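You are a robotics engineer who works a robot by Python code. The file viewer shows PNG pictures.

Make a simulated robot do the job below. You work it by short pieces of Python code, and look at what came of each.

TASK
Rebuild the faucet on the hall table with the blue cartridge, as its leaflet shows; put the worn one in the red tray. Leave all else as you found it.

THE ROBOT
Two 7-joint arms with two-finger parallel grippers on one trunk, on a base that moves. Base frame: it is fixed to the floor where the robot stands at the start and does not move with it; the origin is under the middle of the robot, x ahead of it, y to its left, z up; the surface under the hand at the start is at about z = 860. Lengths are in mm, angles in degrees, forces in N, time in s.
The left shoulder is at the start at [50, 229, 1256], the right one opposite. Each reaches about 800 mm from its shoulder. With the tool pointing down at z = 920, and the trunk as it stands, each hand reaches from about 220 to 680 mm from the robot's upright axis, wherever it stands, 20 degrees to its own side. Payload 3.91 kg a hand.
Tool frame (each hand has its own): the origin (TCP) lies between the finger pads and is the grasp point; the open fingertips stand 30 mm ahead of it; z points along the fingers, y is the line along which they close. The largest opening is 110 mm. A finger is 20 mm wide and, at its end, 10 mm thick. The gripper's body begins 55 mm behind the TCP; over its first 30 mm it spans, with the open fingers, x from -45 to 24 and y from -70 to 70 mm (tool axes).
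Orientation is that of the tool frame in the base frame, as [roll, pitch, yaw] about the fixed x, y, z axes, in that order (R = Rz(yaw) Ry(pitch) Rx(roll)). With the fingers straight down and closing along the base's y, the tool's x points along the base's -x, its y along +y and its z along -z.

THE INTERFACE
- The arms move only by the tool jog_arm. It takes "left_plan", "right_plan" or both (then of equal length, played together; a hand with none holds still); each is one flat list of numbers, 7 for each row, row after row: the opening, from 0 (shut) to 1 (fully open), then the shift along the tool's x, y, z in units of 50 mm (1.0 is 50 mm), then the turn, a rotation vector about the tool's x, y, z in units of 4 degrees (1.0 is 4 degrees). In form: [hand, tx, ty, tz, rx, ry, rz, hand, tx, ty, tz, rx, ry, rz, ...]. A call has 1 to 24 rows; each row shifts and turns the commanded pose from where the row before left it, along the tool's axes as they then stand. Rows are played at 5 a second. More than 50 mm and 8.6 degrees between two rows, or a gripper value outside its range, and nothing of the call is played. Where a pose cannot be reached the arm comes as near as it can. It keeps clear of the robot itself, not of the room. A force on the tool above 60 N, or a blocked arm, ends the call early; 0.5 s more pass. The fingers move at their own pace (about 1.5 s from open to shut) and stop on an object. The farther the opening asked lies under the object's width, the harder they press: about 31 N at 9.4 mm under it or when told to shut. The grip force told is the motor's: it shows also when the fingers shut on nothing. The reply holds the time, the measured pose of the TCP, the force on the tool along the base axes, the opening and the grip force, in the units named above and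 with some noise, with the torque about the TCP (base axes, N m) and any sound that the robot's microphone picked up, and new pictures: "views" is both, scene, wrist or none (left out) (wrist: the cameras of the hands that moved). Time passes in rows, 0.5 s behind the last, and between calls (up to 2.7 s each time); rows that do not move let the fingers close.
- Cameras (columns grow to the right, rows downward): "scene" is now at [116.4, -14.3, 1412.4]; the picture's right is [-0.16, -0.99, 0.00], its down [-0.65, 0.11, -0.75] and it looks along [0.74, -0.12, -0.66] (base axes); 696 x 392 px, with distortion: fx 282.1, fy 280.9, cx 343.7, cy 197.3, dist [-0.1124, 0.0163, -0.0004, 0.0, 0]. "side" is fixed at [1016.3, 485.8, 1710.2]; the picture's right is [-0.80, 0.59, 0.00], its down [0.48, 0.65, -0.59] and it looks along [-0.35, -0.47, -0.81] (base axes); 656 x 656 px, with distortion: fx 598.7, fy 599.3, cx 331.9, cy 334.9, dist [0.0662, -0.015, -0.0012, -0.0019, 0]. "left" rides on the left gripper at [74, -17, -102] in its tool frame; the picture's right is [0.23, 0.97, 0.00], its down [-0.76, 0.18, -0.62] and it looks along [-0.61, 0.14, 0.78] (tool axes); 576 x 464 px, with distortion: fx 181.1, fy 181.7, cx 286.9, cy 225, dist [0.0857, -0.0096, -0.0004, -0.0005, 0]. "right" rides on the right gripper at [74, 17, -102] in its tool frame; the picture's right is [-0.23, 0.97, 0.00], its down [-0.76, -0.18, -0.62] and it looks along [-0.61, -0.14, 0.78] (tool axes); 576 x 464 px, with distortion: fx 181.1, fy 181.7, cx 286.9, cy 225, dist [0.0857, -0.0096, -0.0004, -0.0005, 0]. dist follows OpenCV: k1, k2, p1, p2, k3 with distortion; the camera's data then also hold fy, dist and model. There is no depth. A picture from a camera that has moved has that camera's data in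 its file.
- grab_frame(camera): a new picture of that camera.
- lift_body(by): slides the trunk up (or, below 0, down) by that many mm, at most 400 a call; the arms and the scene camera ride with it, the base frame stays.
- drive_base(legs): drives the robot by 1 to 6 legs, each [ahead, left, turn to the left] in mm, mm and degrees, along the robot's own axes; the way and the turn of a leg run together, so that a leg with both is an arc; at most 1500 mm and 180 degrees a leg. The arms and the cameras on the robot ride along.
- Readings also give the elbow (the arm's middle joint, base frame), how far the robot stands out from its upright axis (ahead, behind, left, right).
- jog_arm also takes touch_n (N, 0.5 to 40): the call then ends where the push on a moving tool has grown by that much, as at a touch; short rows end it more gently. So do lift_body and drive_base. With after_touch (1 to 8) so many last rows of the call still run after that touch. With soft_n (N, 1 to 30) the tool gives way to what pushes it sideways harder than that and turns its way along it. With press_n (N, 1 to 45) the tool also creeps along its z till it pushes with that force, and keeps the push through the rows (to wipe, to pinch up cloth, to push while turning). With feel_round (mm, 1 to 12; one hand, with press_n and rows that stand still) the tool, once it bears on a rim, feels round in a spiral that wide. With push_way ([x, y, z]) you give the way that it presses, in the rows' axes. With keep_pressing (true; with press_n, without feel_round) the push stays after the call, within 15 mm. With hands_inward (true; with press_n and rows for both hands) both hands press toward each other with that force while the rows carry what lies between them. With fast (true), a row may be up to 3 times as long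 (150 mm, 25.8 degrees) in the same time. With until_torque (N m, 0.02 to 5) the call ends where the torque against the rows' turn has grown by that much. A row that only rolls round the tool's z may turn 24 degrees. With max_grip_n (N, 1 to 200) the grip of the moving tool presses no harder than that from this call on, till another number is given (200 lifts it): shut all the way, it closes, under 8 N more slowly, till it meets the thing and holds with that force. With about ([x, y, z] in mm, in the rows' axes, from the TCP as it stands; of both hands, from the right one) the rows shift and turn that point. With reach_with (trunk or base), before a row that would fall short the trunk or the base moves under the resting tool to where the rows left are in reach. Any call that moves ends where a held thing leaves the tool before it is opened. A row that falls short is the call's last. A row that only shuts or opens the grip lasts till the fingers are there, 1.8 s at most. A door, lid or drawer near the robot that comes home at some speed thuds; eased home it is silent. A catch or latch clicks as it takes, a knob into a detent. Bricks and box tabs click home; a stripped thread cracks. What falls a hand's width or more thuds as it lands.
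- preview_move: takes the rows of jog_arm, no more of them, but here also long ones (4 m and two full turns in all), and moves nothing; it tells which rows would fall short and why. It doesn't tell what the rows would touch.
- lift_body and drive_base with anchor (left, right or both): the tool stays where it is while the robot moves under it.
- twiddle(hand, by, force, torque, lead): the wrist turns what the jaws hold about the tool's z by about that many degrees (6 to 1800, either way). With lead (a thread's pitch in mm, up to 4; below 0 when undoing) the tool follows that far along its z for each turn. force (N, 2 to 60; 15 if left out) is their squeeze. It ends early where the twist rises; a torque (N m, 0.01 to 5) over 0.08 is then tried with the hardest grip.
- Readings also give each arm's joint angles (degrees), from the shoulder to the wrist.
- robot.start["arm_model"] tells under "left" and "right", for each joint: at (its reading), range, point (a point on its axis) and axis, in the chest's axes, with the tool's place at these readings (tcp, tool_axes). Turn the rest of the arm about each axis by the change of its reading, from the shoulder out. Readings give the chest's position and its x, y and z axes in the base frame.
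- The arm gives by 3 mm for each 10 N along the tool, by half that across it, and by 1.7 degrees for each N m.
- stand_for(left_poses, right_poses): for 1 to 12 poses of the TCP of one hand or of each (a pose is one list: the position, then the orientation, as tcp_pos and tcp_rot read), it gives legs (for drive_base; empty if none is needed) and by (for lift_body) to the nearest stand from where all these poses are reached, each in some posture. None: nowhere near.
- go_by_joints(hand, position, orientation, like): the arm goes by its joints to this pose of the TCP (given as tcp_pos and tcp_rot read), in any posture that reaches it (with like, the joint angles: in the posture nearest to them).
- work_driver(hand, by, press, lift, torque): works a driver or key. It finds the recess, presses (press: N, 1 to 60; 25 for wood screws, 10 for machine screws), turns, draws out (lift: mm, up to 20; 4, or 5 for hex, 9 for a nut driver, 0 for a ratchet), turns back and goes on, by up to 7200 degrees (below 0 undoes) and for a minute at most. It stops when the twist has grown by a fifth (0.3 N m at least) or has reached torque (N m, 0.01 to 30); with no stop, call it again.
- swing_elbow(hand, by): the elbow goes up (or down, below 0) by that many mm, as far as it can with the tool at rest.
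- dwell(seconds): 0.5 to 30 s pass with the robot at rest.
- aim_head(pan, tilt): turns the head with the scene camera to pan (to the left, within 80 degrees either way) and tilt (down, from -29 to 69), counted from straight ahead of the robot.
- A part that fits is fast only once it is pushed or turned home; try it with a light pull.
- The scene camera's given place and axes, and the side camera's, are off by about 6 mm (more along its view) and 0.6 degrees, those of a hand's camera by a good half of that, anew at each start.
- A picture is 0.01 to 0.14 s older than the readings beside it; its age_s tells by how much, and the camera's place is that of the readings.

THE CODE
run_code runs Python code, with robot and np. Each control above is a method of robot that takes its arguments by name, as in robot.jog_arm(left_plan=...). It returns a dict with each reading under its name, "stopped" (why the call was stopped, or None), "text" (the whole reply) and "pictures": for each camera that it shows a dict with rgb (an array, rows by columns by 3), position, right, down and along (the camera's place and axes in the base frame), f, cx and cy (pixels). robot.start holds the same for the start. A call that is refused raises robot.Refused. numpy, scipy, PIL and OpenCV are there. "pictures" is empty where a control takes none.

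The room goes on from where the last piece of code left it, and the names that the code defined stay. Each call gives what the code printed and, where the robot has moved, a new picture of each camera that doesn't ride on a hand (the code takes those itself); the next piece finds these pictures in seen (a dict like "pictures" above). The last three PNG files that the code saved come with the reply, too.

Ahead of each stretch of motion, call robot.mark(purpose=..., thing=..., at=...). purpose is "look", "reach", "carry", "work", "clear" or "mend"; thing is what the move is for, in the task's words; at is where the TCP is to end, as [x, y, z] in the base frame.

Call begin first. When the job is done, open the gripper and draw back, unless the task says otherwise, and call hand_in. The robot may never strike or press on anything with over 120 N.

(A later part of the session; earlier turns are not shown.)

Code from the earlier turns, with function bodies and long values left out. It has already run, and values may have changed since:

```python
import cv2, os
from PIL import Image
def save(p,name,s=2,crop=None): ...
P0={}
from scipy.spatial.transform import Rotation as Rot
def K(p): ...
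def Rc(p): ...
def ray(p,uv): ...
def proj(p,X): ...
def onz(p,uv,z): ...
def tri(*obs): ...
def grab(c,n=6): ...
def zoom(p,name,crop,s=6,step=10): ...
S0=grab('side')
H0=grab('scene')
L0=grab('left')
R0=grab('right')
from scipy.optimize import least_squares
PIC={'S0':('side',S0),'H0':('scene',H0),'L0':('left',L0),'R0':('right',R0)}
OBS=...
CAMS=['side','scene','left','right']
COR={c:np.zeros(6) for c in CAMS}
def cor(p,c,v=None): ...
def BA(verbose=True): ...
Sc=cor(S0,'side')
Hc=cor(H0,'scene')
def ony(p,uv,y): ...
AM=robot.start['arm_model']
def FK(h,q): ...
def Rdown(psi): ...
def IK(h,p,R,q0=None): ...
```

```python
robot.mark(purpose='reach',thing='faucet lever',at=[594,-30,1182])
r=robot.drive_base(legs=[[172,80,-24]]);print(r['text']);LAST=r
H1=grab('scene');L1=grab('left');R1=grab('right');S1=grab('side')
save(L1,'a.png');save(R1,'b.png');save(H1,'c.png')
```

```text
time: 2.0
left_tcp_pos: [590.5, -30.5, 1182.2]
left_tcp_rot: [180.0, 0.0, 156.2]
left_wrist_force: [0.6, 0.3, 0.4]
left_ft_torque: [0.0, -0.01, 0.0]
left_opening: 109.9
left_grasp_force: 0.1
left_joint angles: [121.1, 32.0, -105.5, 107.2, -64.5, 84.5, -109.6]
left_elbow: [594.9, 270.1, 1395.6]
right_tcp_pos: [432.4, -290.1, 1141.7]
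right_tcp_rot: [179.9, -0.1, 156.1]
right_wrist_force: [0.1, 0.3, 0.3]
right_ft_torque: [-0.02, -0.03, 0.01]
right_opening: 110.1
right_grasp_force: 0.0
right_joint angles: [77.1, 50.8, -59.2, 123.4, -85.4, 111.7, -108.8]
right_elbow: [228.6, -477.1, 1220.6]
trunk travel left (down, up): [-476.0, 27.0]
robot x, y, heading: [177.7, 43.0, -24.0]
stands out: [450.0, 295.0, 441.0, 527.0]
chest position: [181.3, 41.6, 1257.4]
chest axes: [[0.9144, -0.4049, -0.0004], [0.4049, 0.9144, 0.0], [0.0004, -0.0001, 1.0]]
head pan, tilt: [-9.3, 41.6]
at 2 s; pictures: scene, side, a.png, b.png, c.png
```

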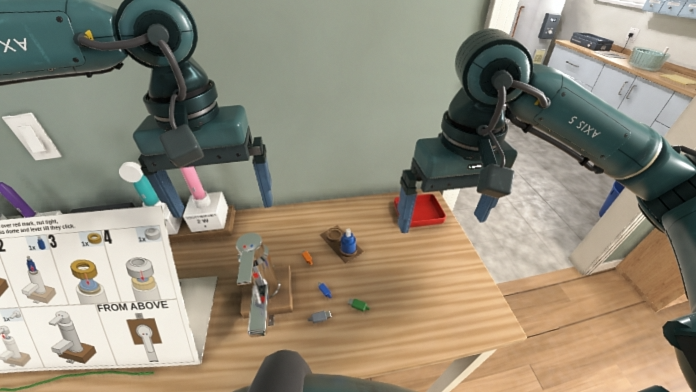

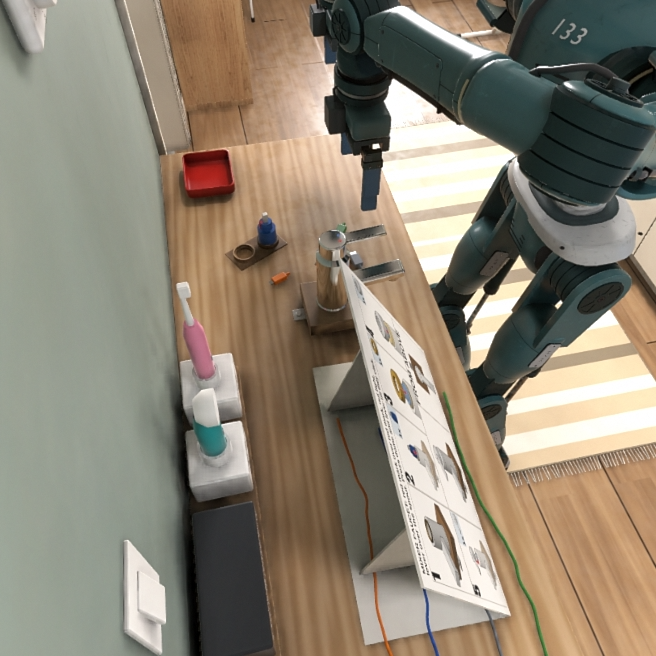

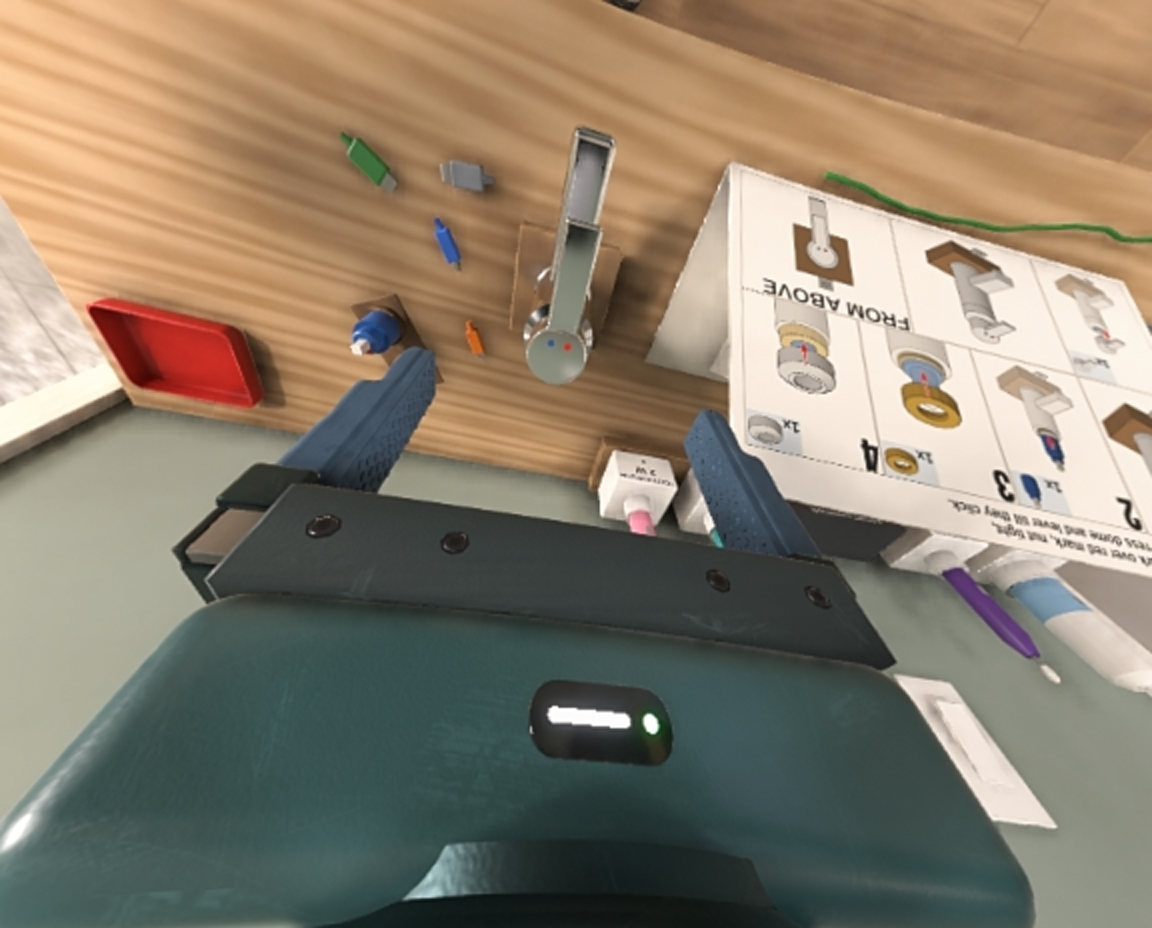

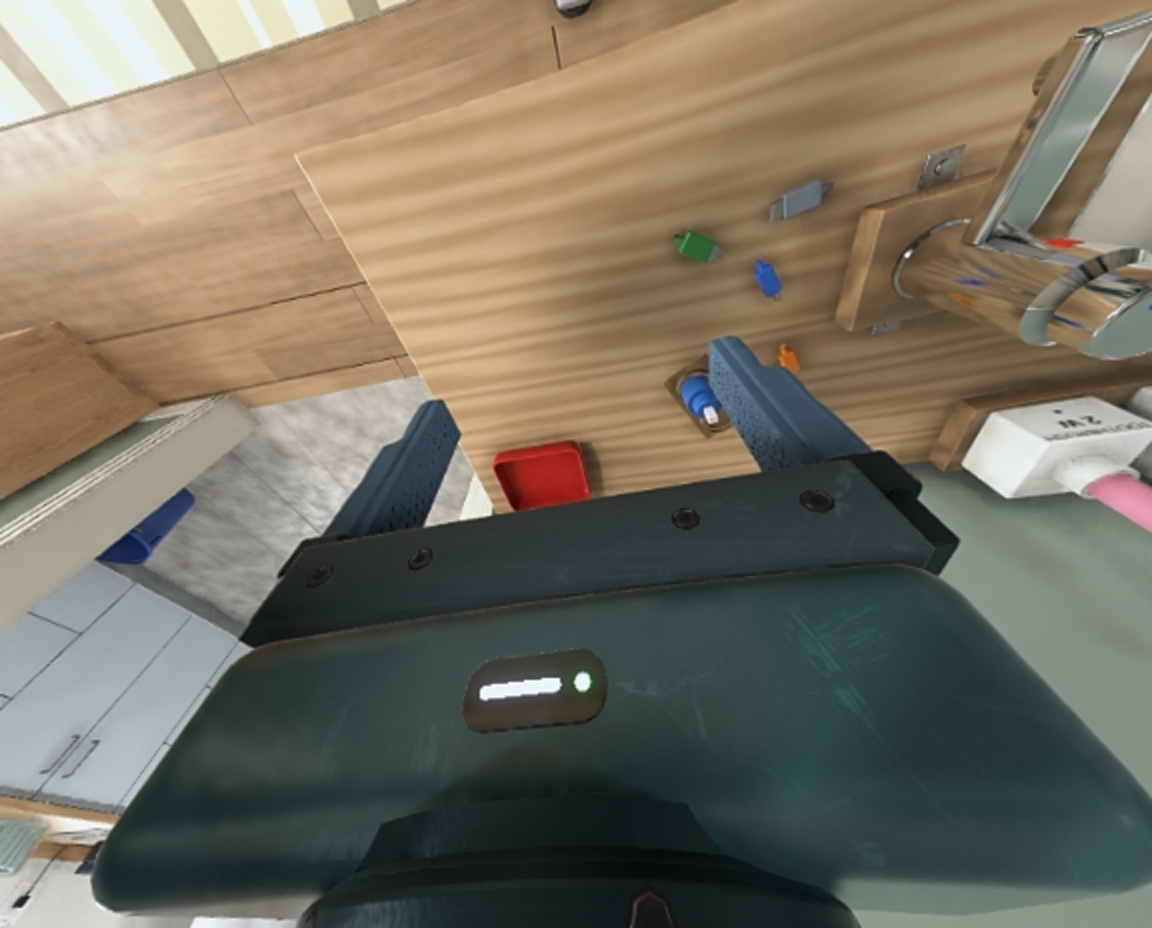

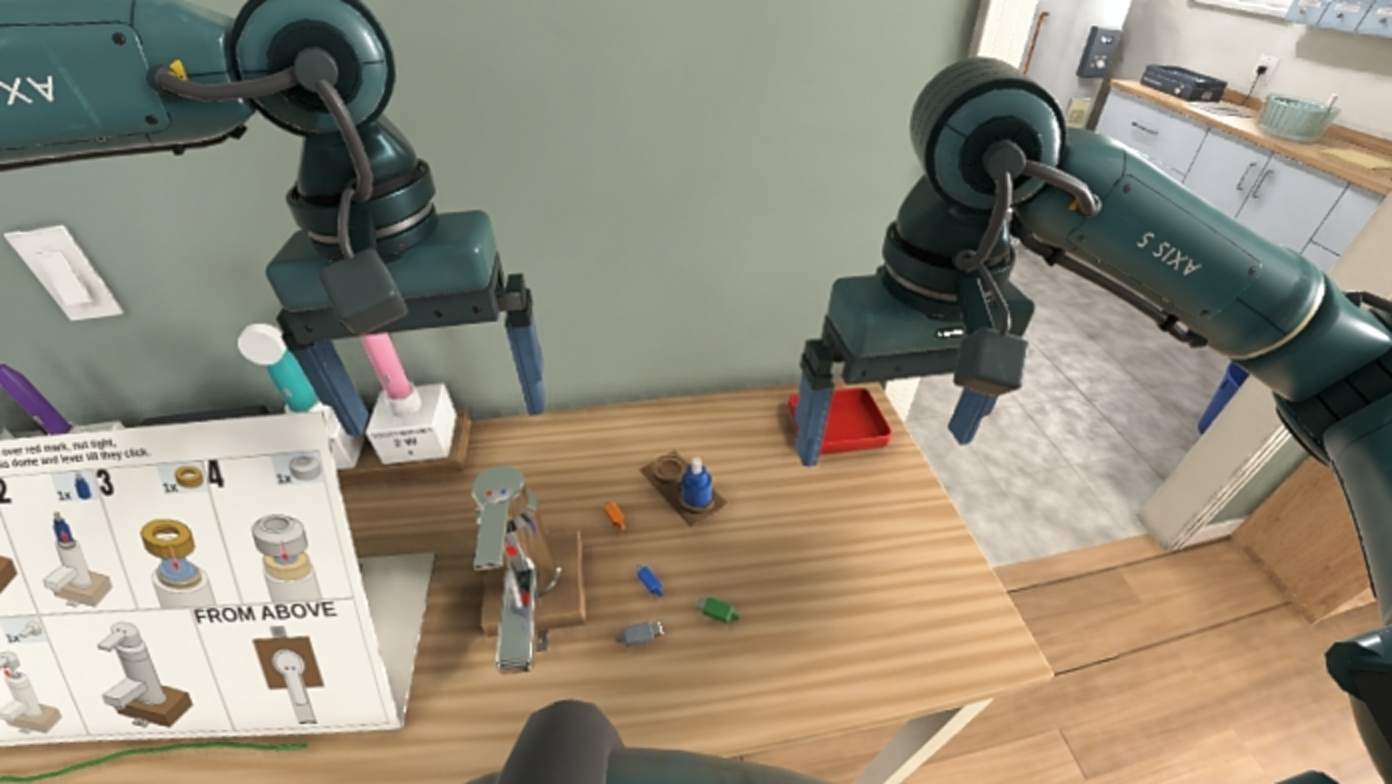

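```python
zoom(H1,'a.png',(225,215,385,345),8);
zoom(L1,'b.png',(160,55,320,200),8);
zoom(R1,'c.png',(325,60,576,230),5);
```

```text
at 2 s; pictures: a.png, b.png, c.png
```

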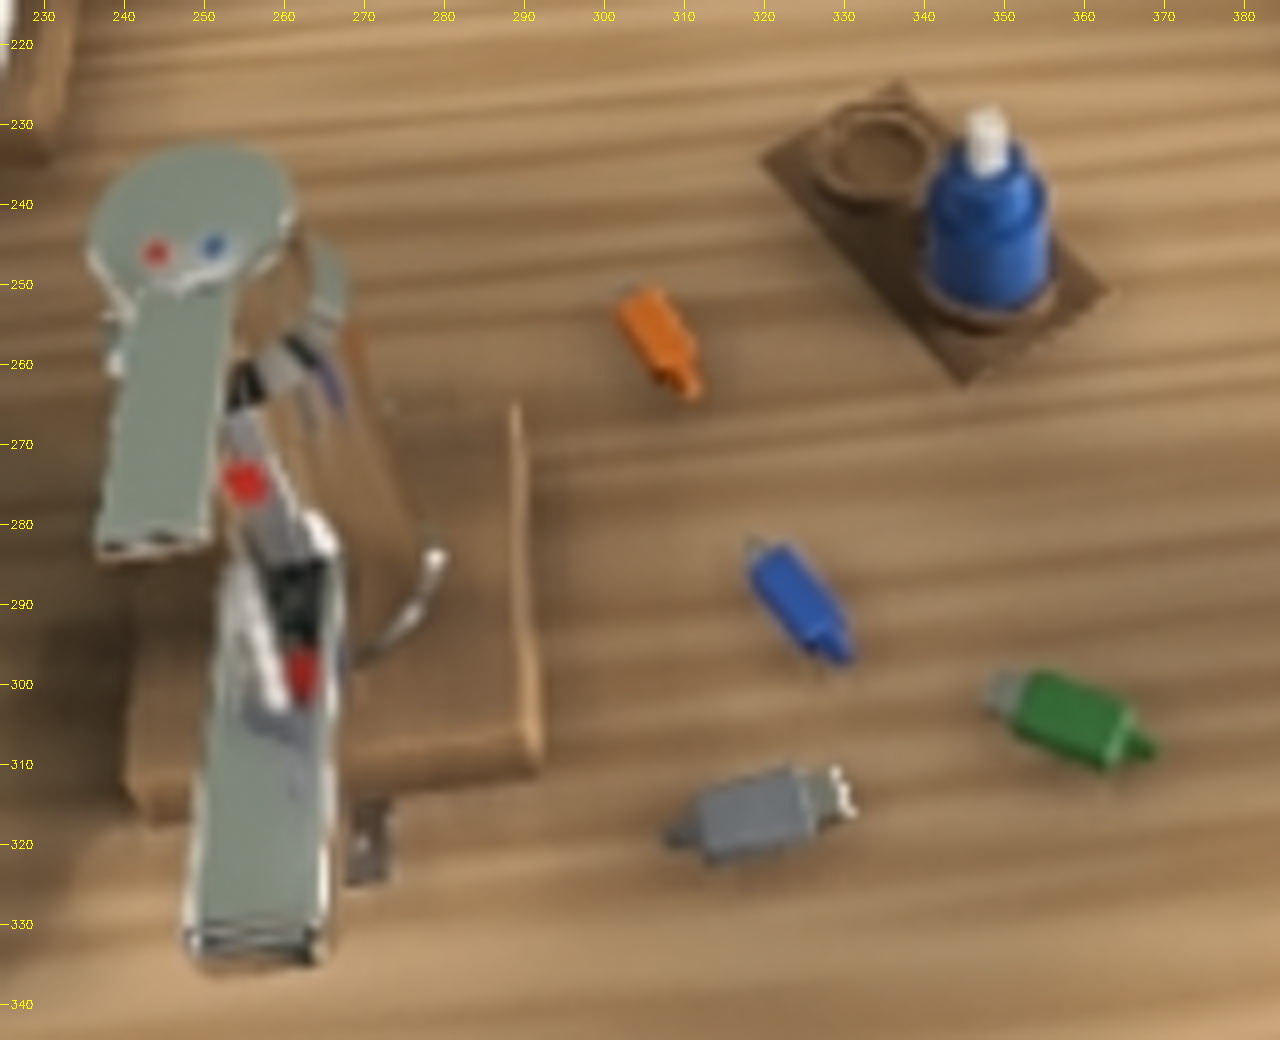

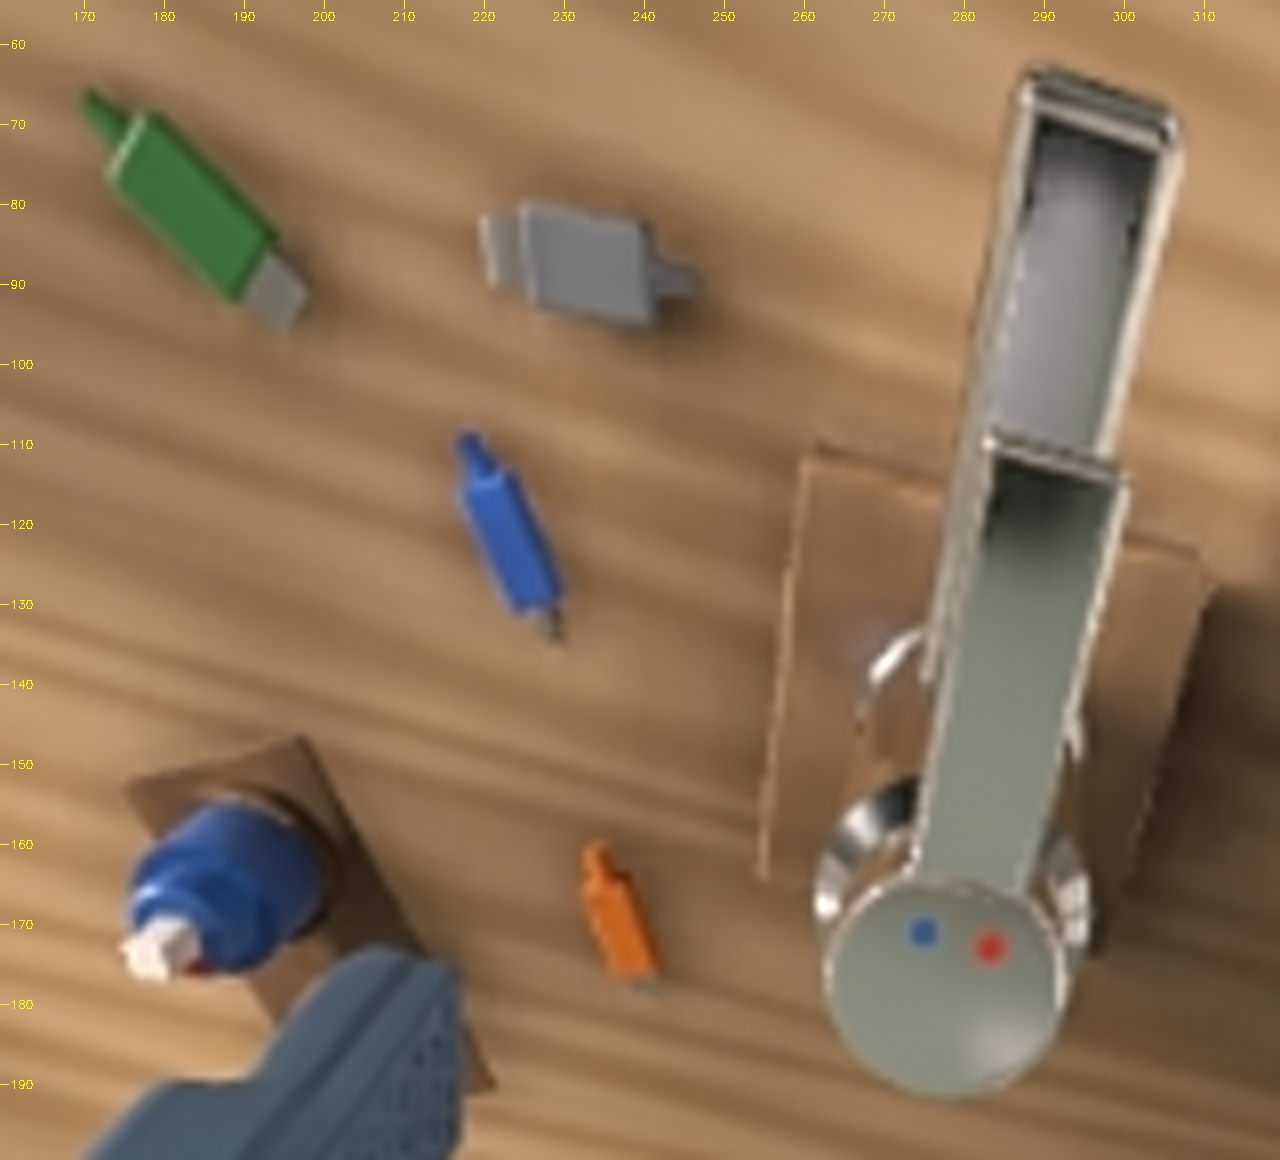

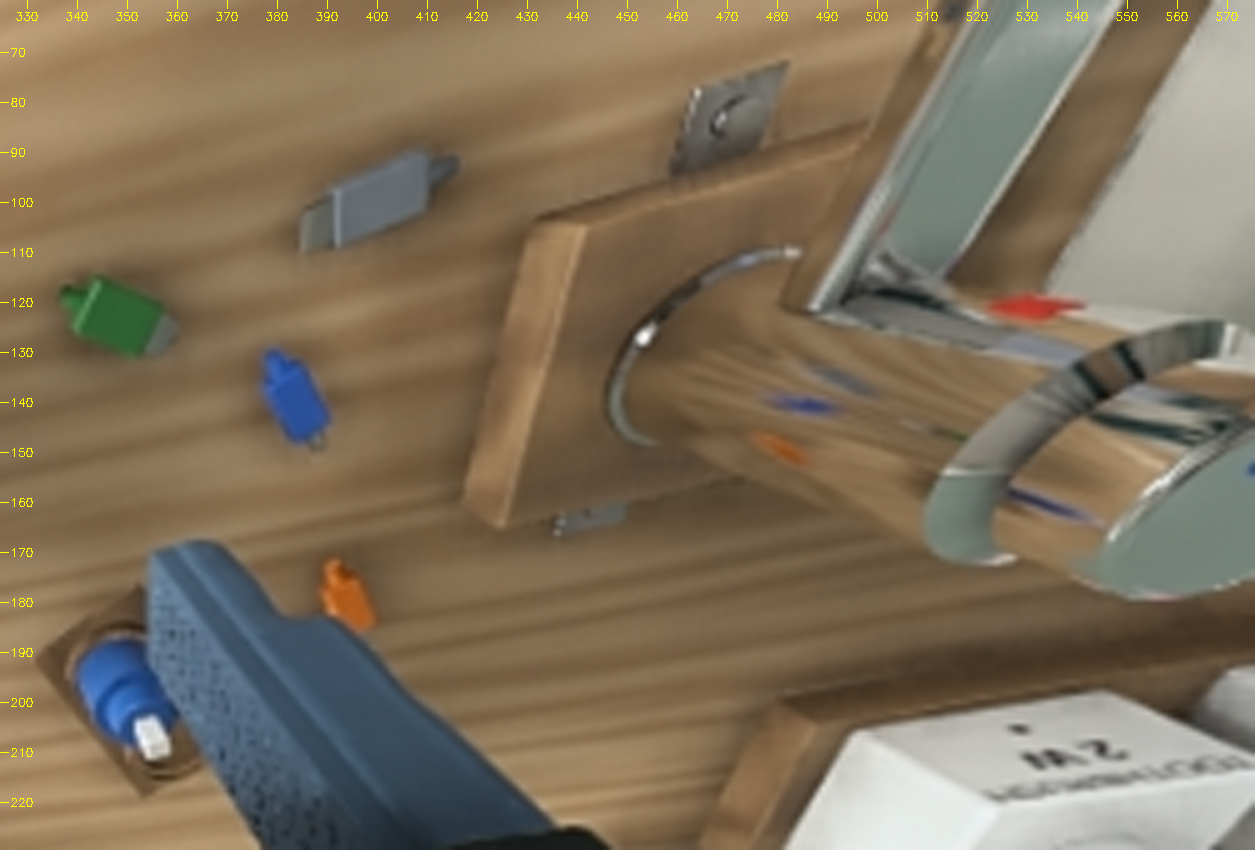

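```python
save(H1,'d.png',6,(0,200,210,380));
save(L1['rgb'][70:290,350:576][::-1,::-1],'e.png',5)
```

```text
at 2 s; pictures: d.png, e.png
```

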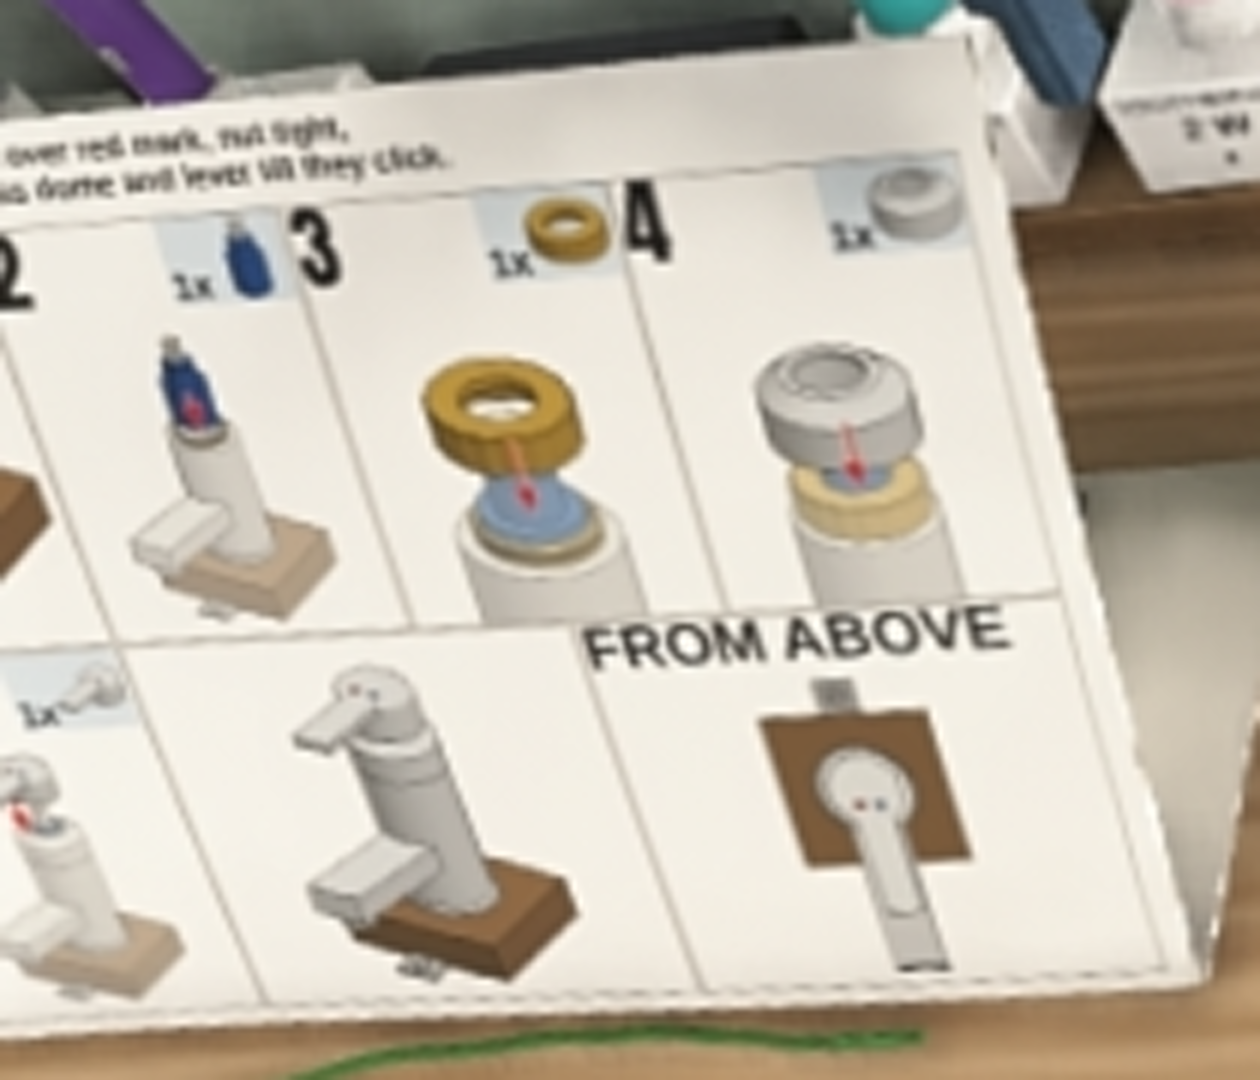

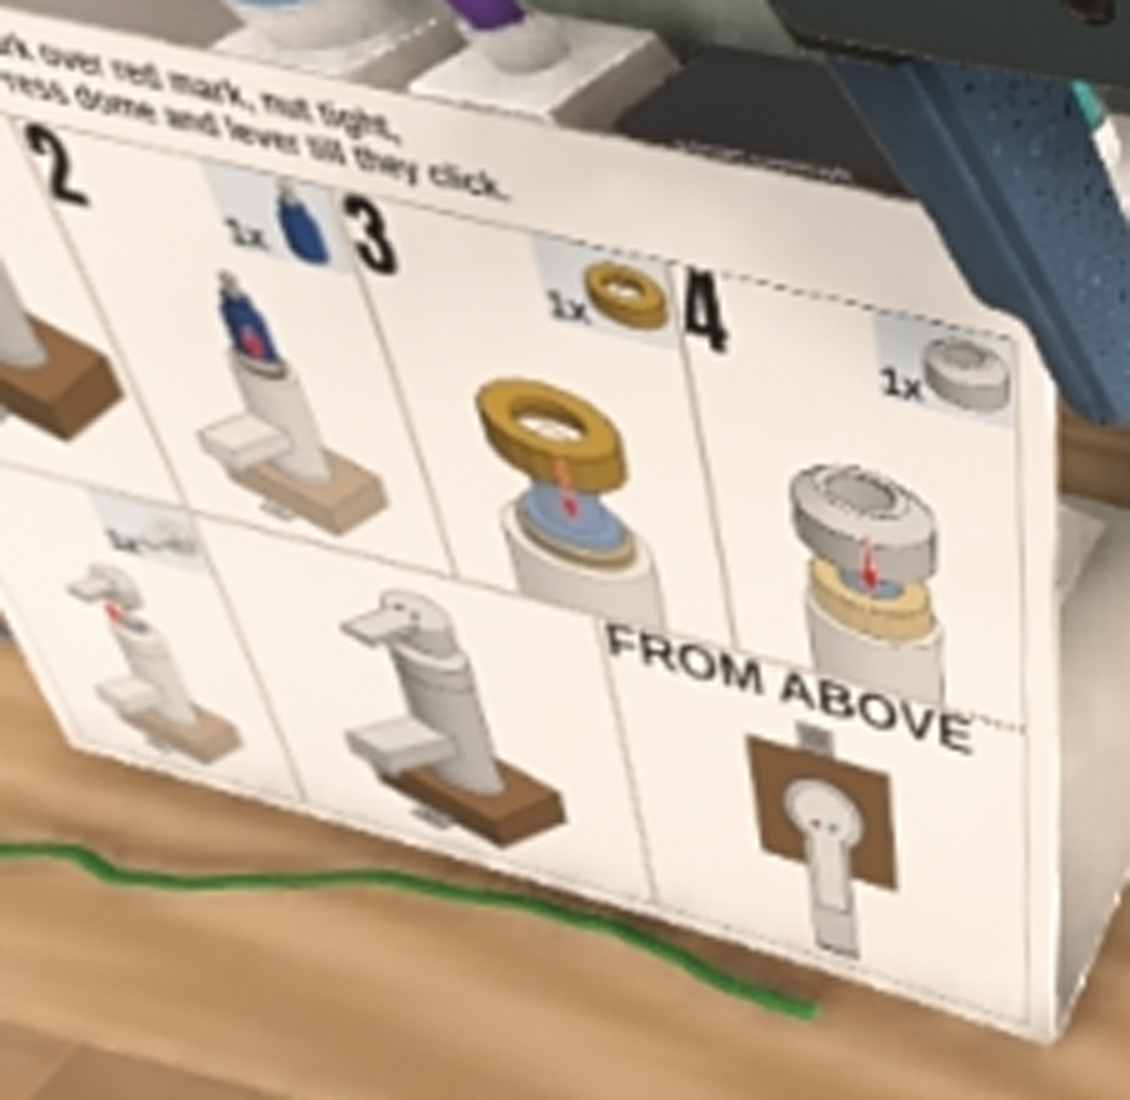

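```python
def add(key,cam,p,x0,y0,s,d):
    PIC[key]=(cam,p)
    for n,(x,y) in d.items(): OBS.setdefault(n,{})[key]=(x0+x/s-.5,y0+y/s-.5)
add('H1','scene',H1,225,215,8,dict(red=(156,253),blue=(213,245),ltop=(191,216),ltipL=(97,551),ltipR=(209,540),bBR=(517,402),bFR=(529,730),bFRb=(541,772),bFL=(125,775),stem=(987,122),orange=(658,327),bplug=(796,595),gray=(752,810),green=(1072,712),h1=(758,160),h2=(964,387),h3=(1110,290),h4=(898,80),ring=(876,152),mark=(246,483)))
add('L1','left',L1,160,55,8,dict(red=(990,948),blue=(924,932),ltop=(946,990),ltipR=(985,432),ltipL=(1130,475),spR=(1025,75),spL=(1182,118),bBR=(762,880),bFR=(805,460),bFRb=(818,443),bFL=(1215,588),stem=(148,958),orange=(618,930),bplug=(510,548),gray=(588,265),green=(190,210),h1=(495,1087),h2=(301,735),h3=(123,785)))
add('R1','right',R1,325,60,5,dict(bBR=(503,527),bFR=(585,226),bFRb=(530,222),stem=(156,749),orange=(350,603),bplug=(299,404),gray=(384,197),green=(118,317),h2=(138,587),h3=(35,660),h4=(145,797),mark=(1036,305)))
OBS['mark']['H0']=(319,198.5);OBS['h4']['S0']=(224.5,253.7);del OBS['stem']['R0']
PT=BA()
def circ(c,r,z,n=48): 
    t=np.linspace(0,2*np.pi,n,endpoint=False);return np.c_[c[0]+r*np.cos(t),c[1]+r*np.sin(t),np.full(n,z)]
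def over(p,cam,sets,name=None,size=620,m=12,crop=None):
    q=cor(p,cam);uv=[proj(q,s) for s in sets];al=np.vstack(uv);h,w=p['rgb'].shape[:2]
    if crop is None: crop=(max(0,int(al[:,0].min()-m)),max(0,int(al[:,1].min()-m)),min(w,int(al[:,0].max()+m)),min(h,int(al[:,1].max()+m)))
    s=max(1,int(size/max(crop[2]-crop[0],crop[3]-crop[1])));a=zoom(p,None,crop,s)
    cols=[(255,0,0),(0,255,0),(0,255,255),(255,0,255),(255,255,0),(0,0,255),(255,128,0),(255,255,255)]
    for i,u in enumerate(uv):
        for x,y in u: cv2.circle(a,(int((x-crop[0]+.5)*s),int((y-crop[1]+.5)*s)),1,cols[i%8],-1)
    o=np.zeros((size,size,3),np.uint8);o[:a.shape[0],:a.shape[1]]=a[:size,:size]
    if name: Image.fromarray(a).save(name); print(name,crop,s)
    return o
def sheet(ims,name):
    while len(ims)%2: ims.append(np.zeros_like(ims[0]))
    Image.fromarray(np.vstack([np.hstack(ims[i:i+2]) for i in range(0,len(ims),2)])).save(name)
F=PT['ltop'][:2];zt=PT['ltop'][2]
sets=[circ(F,20.5,zt),circ(F,20.5,zt-22),circ(F,26,zt-29),circ(F,26,zt-48),circ(F,29,887)]
sheet([over(S1,'side',sets),over(H0,'scene',sets),over(L1,'left',sets),over(R1,'right',sets)],'a.png')
```

```text
{'side': array([-0.95,  1.05, -1.04,  0.49,  0.  ,  0.36]), 'scene': array([ 2.57,  2.  ,  4.06,  0.72,  0.06, -0.26]), 'left': array([ 0.98, -1.84, -1.33, -0.07,  0.06,  0.06]), 'right': array([-0.19,  1.91, -2.11,  0.03,  0.08, -0.15])}
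red [ 613.3  -38.6 1044.5] [ 615.32  -39.69 1033.89] {'S0': 0.2, 'H0': 0.2, 'L0': 0.3, 'H1': 0.2, 'L1': 0.1}
blue [ 608.7  -49.5 1046.8] [ 610.47  -50.58 1033.93] {'S0': 0.0, 'H0': 0.3, 'H1': 0.3, 'L1': 0.1}
ltop [ 620.5  -48.4 1045. ] [ 622.45  -49.41 1032.01] {'S0': 0.0, 'H0': 0.1, 'H1': 0.2, 'L1': 0.1}
ltipR [ 541.1  -24.5 1050.4] [ 541.3   -25.08 1038.21] {'S0': 0.4, 'H0': 0.4, 'H1': 0.4, 'L1': 0.4}
ltipL [ 549.7   -6.2 1049. ] [ 550.09   -6.2  1037.37] {'S0': 0.2, 'H0': 0.5, 'H1': 0.2, 'L1': 0.2}
spR [507.5 -13.2 959. ] [506.03 -13.32 945.65] {'S0': 0.6, 'H0': 0.1, 'L1': 0.3}
spL [517.   12.2 957.4] [515.98  12.52 944.28] {'S0': 0.2, 'H0': 0.2, 'L1': 0.1}
bBR [ 643.5 -114.1  891.6] [ 646.46 -113.84  881.62] {'S0': 0.1, 'H0': 0.2, 'R0': 0.3, 'H1': 0.5, 'L1': 0.3, 'R1': 0.1}
bFR [557.2 -75.4 887.6] [556.17 -74.6  882.75] {'H0': 0.7, 'R0': 0.6, 'H1': 0.3, 'L1': 0.3, 'R1': 0.1}
bFRb [558.1 -75.6 862.1] [557.25 -75.02 855.88] {'H0': 0.3, 'R0': 0.9, 'H1': 0.1, 'L1': 0.7, 'R1': 0.5}
stem [ 623.2 -255.6  937.7] [ 625.57 -258.06  928.57] {'S0': 0.3, 'L0': 0.3, 'H1': 0.3, 'L1': 0.4, 'R1': 0.5}
orange [ 656.8 -164.2  873. ] [ 660.16 -164.65  861.88] {'S0': 0.1, 'H0': 0.0, 'R0': 0.2, 'H1': 0.3, 'L1': 0.1, 'R1': 0.8}
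bplug [ 565.1 -154.7  865.4] [ 563.56 -154.81  861.17] {'H0': 0.2, 'L0': 0.3, 'R0': 0.0, 'H1': 0.3, 'L1': 0.3, 'R1': 0.2}
gray [ 516.8 -114.8  868.4] [ 515.65 -114.07  863.04] {'H0': 0.7, 'R0': 0.6, 'H1': 0.2, 'L1': 0.4, 'R1': 0.2}
green [ 494.7 -195.8  868.9] [ 493.78 -196.17  861.72] {'H0': 0.3, 'R0': 0.8, 'H1': 0.3, 'L1': 0.4, 'R1': 0.5}
h1 [ 702.2 -221.   870.7] [ 705.32 -225.15  854.87] {'S0': 0.1, 'H0': 0.2, 'L0': 0.4, 'H1': 0.4, 'L1': 0.2}
h2 [ 595.4 -229.9  866.2] [ 597.48 -232.06  855.34] {'S0': 0.1, 'H0': 0.2, 'L0': 0.2, 'R0': 0.4, 'H1': 0.4, 'L1': 0.3, 'R1': 0.5}
h3 [ 604.1 -286.8  855.6] [ 601.9  -286.45  855.24] {'L0': 0.1, 'R0': 0.3, 'H1': 0.4, 'L1': 0.3, 'R1': 0.1}
ring [ 678.5 -250.6  879.2] [ 681.41 -254.23  865.2 ] {'S0': 0.1, 'L0': 0.3, 'H1': 0.4}
bFL [599.9  14.4 892.5] [600.09  16.4  878.63] {'H1': 0.2, 'L1': 0.3}
h4 [ 705.  -278.4  868.7] [ 710.17 -279.65  855.1 ] {'H1': 0.2, 'R1': 0.1, 'S0': 0.1}
mark [599.6 -38.  976. ] [597.64 -37.8  970.77] {'H1': 0.1, 'R1': 0.0, 'H0': 0.1}
at 2 s; pictures: a.png
```

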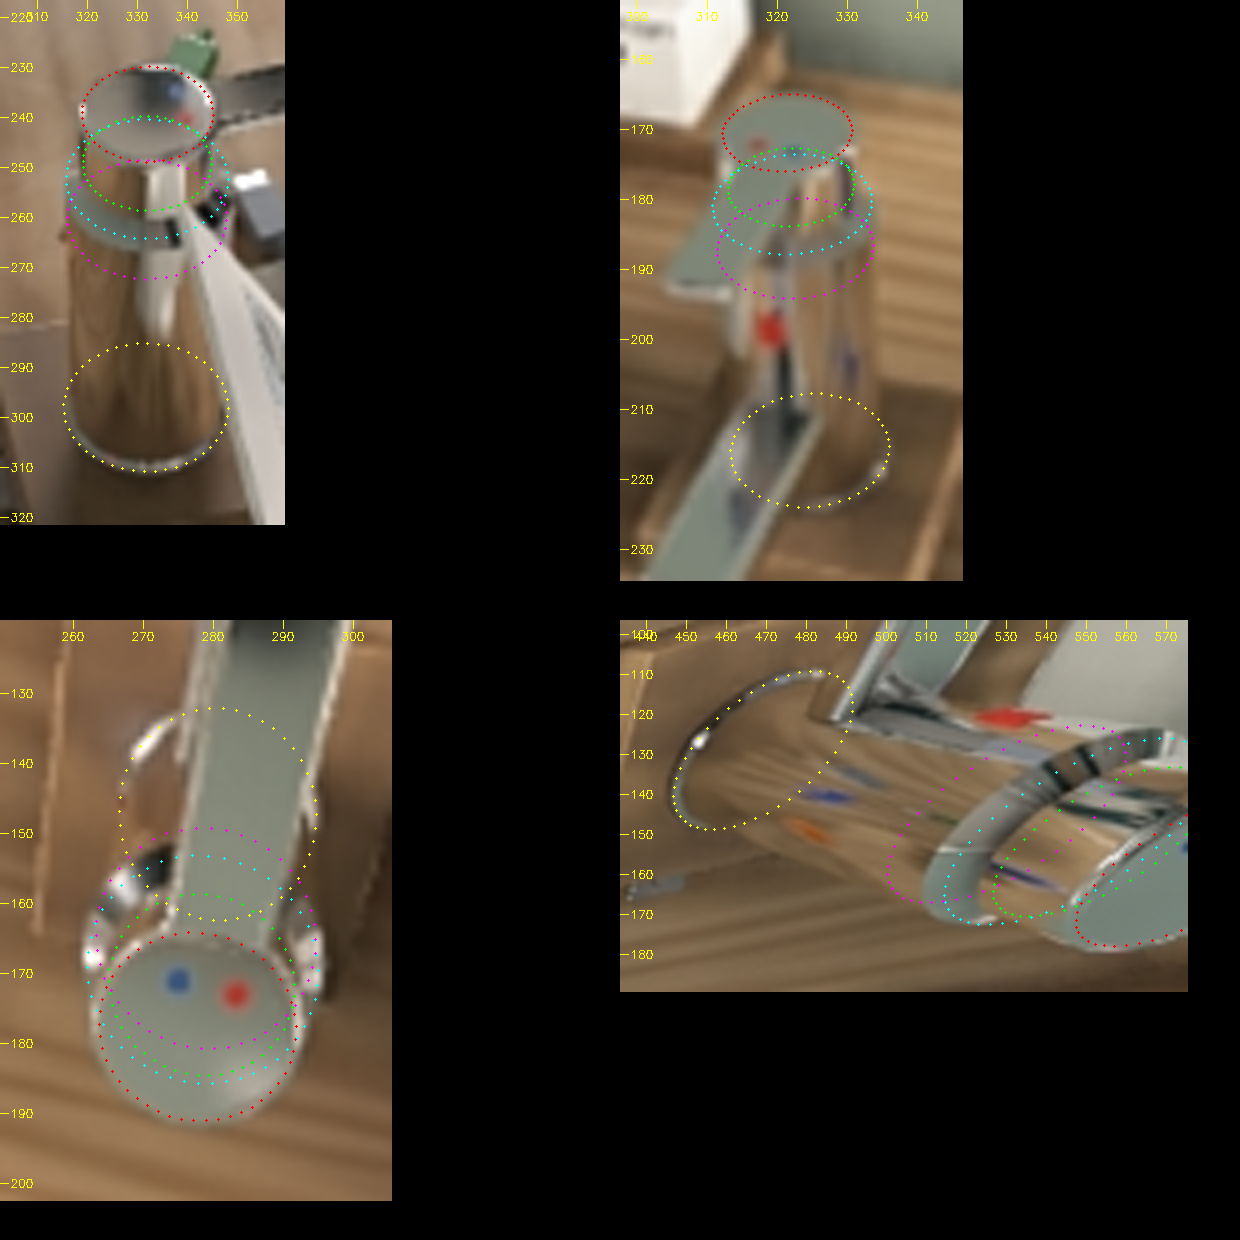

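```python
def pose(r,h): return np.array(r[h+'_tcp_pos'],float),Rot.from_euler('xyz',r[h+'_tcp_rot'],degrees=True).as_matrix()
def toolpose(p,h):
    # tool pose that goes with a hand picture, from the camera's nominal mount
    R=Rc(p).T@MOUNT[h];U,_,V=np.linalg.svd(R);R=U@V
    return np.array(p['position'])-R@np.array([74,-17 if h=='left' else 17,-102.]),R
MOUNT={}
for h,p in(('left',L1),('right',R1)):
    t,R=pose(LAST,h);print(h,R.T@(p['position']-t),Rc(p)@R)
    t0,R_0=pose(robot.start,h);print(R_0.T@(P0[h]['position']-t0),(Rc(P0[h])@R_0).round(4).tolist(),(Rc(p)@R).round(4).tolist())
    MOUNT[h]=(Rc(p)@R+Rc(P0[h])@R_0)/2
def line(a,b,n=12): return np.linspace(a,b,n)
def fing(t,R,y):
    s=np.sign(y)
    P=np.vstack([line([-10,y,30],[10,y,30]),line([10,y,30],[10,y,-30],25),line([-10,y,30],[-10,y,-30],25),line([10,y,30],[10,y+10*s,30],6)])
    return P@R.T+t
ims=[]
for h,p in(('left',L1),('right',R1)):
    t,R=toolpose(p,h)
    for y in(-55,55): ims.append(over(p,h,[fing(t,R,y)]))
sheet(ims,'a.png')
```

```text
left [  73.57  -16.82 -100.5 ] [[ 0.23  0.97  0.  ]
 [-0.76  0.18 -0.62]
 [-0.61  0.14  0.78]]
[  74.75  -17.85 -102.4 ] [[0.2276, 0.9737, -0.0015], [-0.7621, 0.1772, -0.6228], [-0.6061, 0.1429, 0.7824]] [[0.2274, 0.9738, 0.0015], [-0.761, 0.1786, -0.6237], [-0.6077, 0.1408, 0.7816]]
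right [  75.19   16.92 -100.94] [[-0.23  0.97  0.  ]
 [-0.76 -0.18 -0.63]
 [-0.61 -0.14  0.78]]
[  74.03   18.19 -101.73] [[-0.2247, 0.9745, -0.0029], [-0.7615, -0.1774, -0.6235], [-0.608, -0.1379, 0.7818]] [[-0.2277, 0.9738, 0.0011], [-0.7602, -0.1771, -0.6251], [-0.6085, -0.1432, 0.7805]]
at 2 s; pictures: a.png
```

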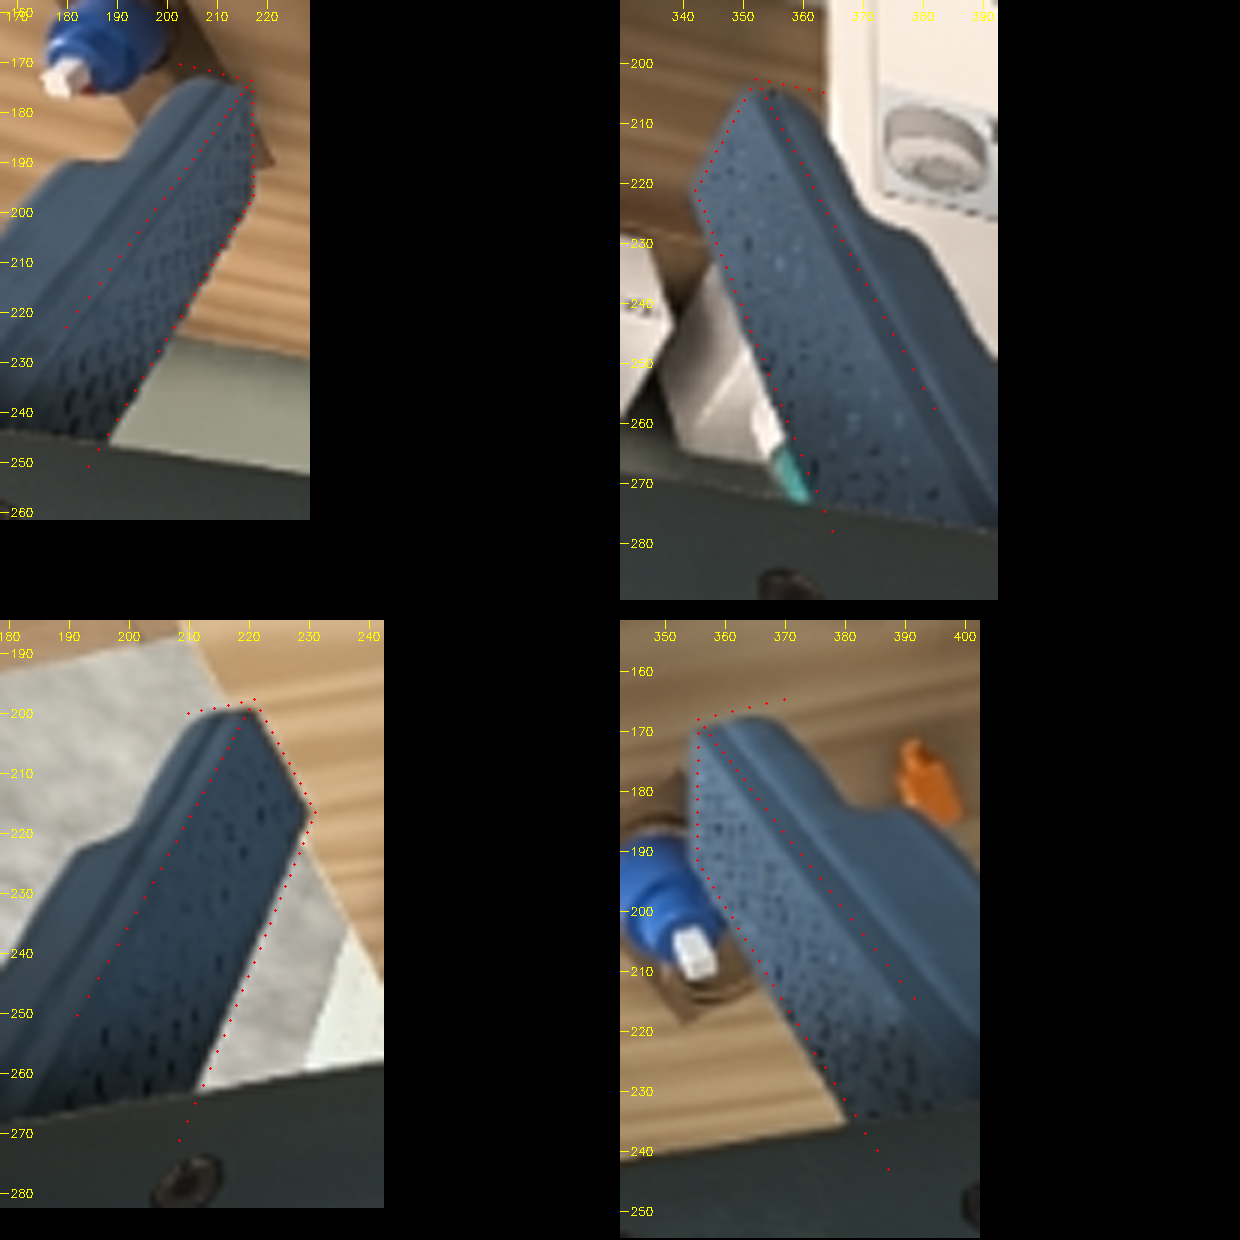

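```python
from scipy.spatial.transform import Slerp
def now(h,n=3):
    ps=[toolpose(robot.grab_frame(camera=h)['pictures'][h],h) for i in range(n)]
    return np.mean([p[0] for p in ps],0),Rot.from_matrix([p[1] for p in ps]).mean().as_matrix()
print([now('left',1)[0] for i in range(3)])
OPEN={'left':110.,'right':110.}
def polyline(pts,blend):
    pts=[np.array(p,float) for p in pts];out=[pts[0]]
    for i in range(1,len(pts)-1):
        a,b,c=pts[i-1:i+2];la,lc=np.linalg.norm(b-a),np.linalg.norm(c-b)
        bl=blend[i-1] if hasattr(blend,'__len__') else blend
        p0=b+(a-b)/la*min(bl,la*(.5 if i>1 else .9));p2=b+(c-b)/lc*min(bl,lc*(.5 if i<len(pts)-2 else .9))
        out+=[(1-t)**2*p0+2*t*(1-t)*b+t*t*p2 for t in np.linspace(0,1,12)]
    out.append(pts[-1]);out=np.array(out);s=np.r_[0,np.cumsum(np.linalg.norm(np.diff(out,axis=0),axis=1)+1e-9)]
    return out,s
def ease(t,a=.25):
    t=np.clip(t,0,1);v=1/(1-a)
    return np.where(t<a,v*t*t/(2*a),np.where(t>1-a,1-v*(1-t)**2/(2*a),v*(t-a/2)))
def plan(h,wps,R=None,op=None,n=None,step=30,blend=30,rw=(0,1),ow=(0,.7),start=None):
    p0,R_0=now(h) if start is None else start
    R=R_0 if R is None else R;o0=OPEN[h];op=o0 if op is None else op
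    P,s=polyline([p0]+list(wps),blend);rv=Rot.from_matrix(R_0.T@R).as_rotvec();ang=np.degrees(np.linalg.norm(rv))
    if n is None: n=int(max(2,np.ceil(s[-1]/step*1.34),np.ceil(ang/8.3*1.12/(rw[1]-rw[0]))))
    rows=[];pp,Rp=p0,R_0
    for i in range(1,n+1):
        t=i/n;u=ease(t)*s[-1];p=np.array([np.interp(u,s,P[:,k]) for k in range(3)])
        Rn=R_0@Rot.from_rotvec(rv*float(ease((t-rw[0])/(rw[1]-rw[0]),.1))).as_matrix()
        o=o0+(op-o0)*float(np.clip((t-ow[0])/(ow[1]-ow[0]),0,1))
        rows.append([o/110,*(Rp.T@(p-pp)/50),*(np.degrees(Rot.from_matrix(Rp.T@Rn).as_rotvec())/4)]);pp,Rp=p,Rn
    return rows
def brief(r,hs):
    global LAST;LAST=r
    skip=('left_','right_','trunk','robot x','stands','chest','head pan')
    print(' | '.join(l for l in r['text'].split('\n') if not l.startswith(skip)),'| stopped:',r['stopped'])
    for h in hs:
        p,R=now(h)
        print(' ',h,'pos',p,'rot',Rot.from_matrix(R).as_euler('xyz',degrees=True),'read',r[h+'_tcp_pos'],'F',r[h+'_wrist_force'],'T',r[h+'_ft_torque'],'open',r[h+'_opening'],'grip',r[h+'_grasp_force'],'q',r[h+'_joint angles'],'elb',r[h+'_elbow'])
def jog(h,rows,**kw):
    r=robot.jog_arm(**{h+'_plan':[float(x) for row in rows for x in row]},**kw);OPEN[h]=rows[-1][0]*110;brief(r,[h]);return r
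def jog2(l,rr,**kw):
    r=robot.jog_arm(left_plan=[float(x) for row in l for x in row],right_plan=[float(x) for row in rr for x in row],**kw);OPEN['left']=l[-1][0]*110;OPEN['right']=rr[-1][0]*110;brief(r,['left','right']);return r
def prev(h,rows): return robot.preview_move(**{h+'_plan':[float(x) for row in rows for x in row]})['text']
PSI=-23.8
rows=plan('left',[[*F,1110],[*F,1041]],Rdown(PSI),66,step=25)
t=prev('left',rows);print(len(rows),t)
robot.mark(purpose='reach',thing='faucet lever',at=[*F,1041])
jog('left',rows)
L2=grab('left');R2=grab('right');H2=grab('scene');S2=grab('side')
sets=[circ(F,21,zt),circ(F,21,zt-25),circ(F,26.5,zt-33)]
sheet([over(S2,'side',sets,m=25),over(H2,'scene',sets,m=25),over(L2,'left',sets,m=35),over(R2,'right',sets,m=25)],'a.png')
```

```text
[array([ 591.  ,  -30.68, 1180.75]), array([ 591.  ,  -30.68, 1180.75]), array([ 591.  ,  -30.68, 1180.75])]
8 every row is in reach
time: 3.9 | left joints allow a turn about the tool's z of: [60.0, -300.0] | stopped: None
  left pos [ 621.69  -50.01 1040.71] rot [179.97  -0.23 156.1 ] read [623.6, -49.4, 1043.0] F [-1.0, -0.1, 0.6] T [-0.02, 0.0, 0.0] open 65.4 grip 0.3 q [105.9, 27.8, -114.1, 102.0, -78.8, 71.5, -110.6] elb [619.2, 235.4, 1328.7]
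at 4 s; pictures: scene, side, a.png
```

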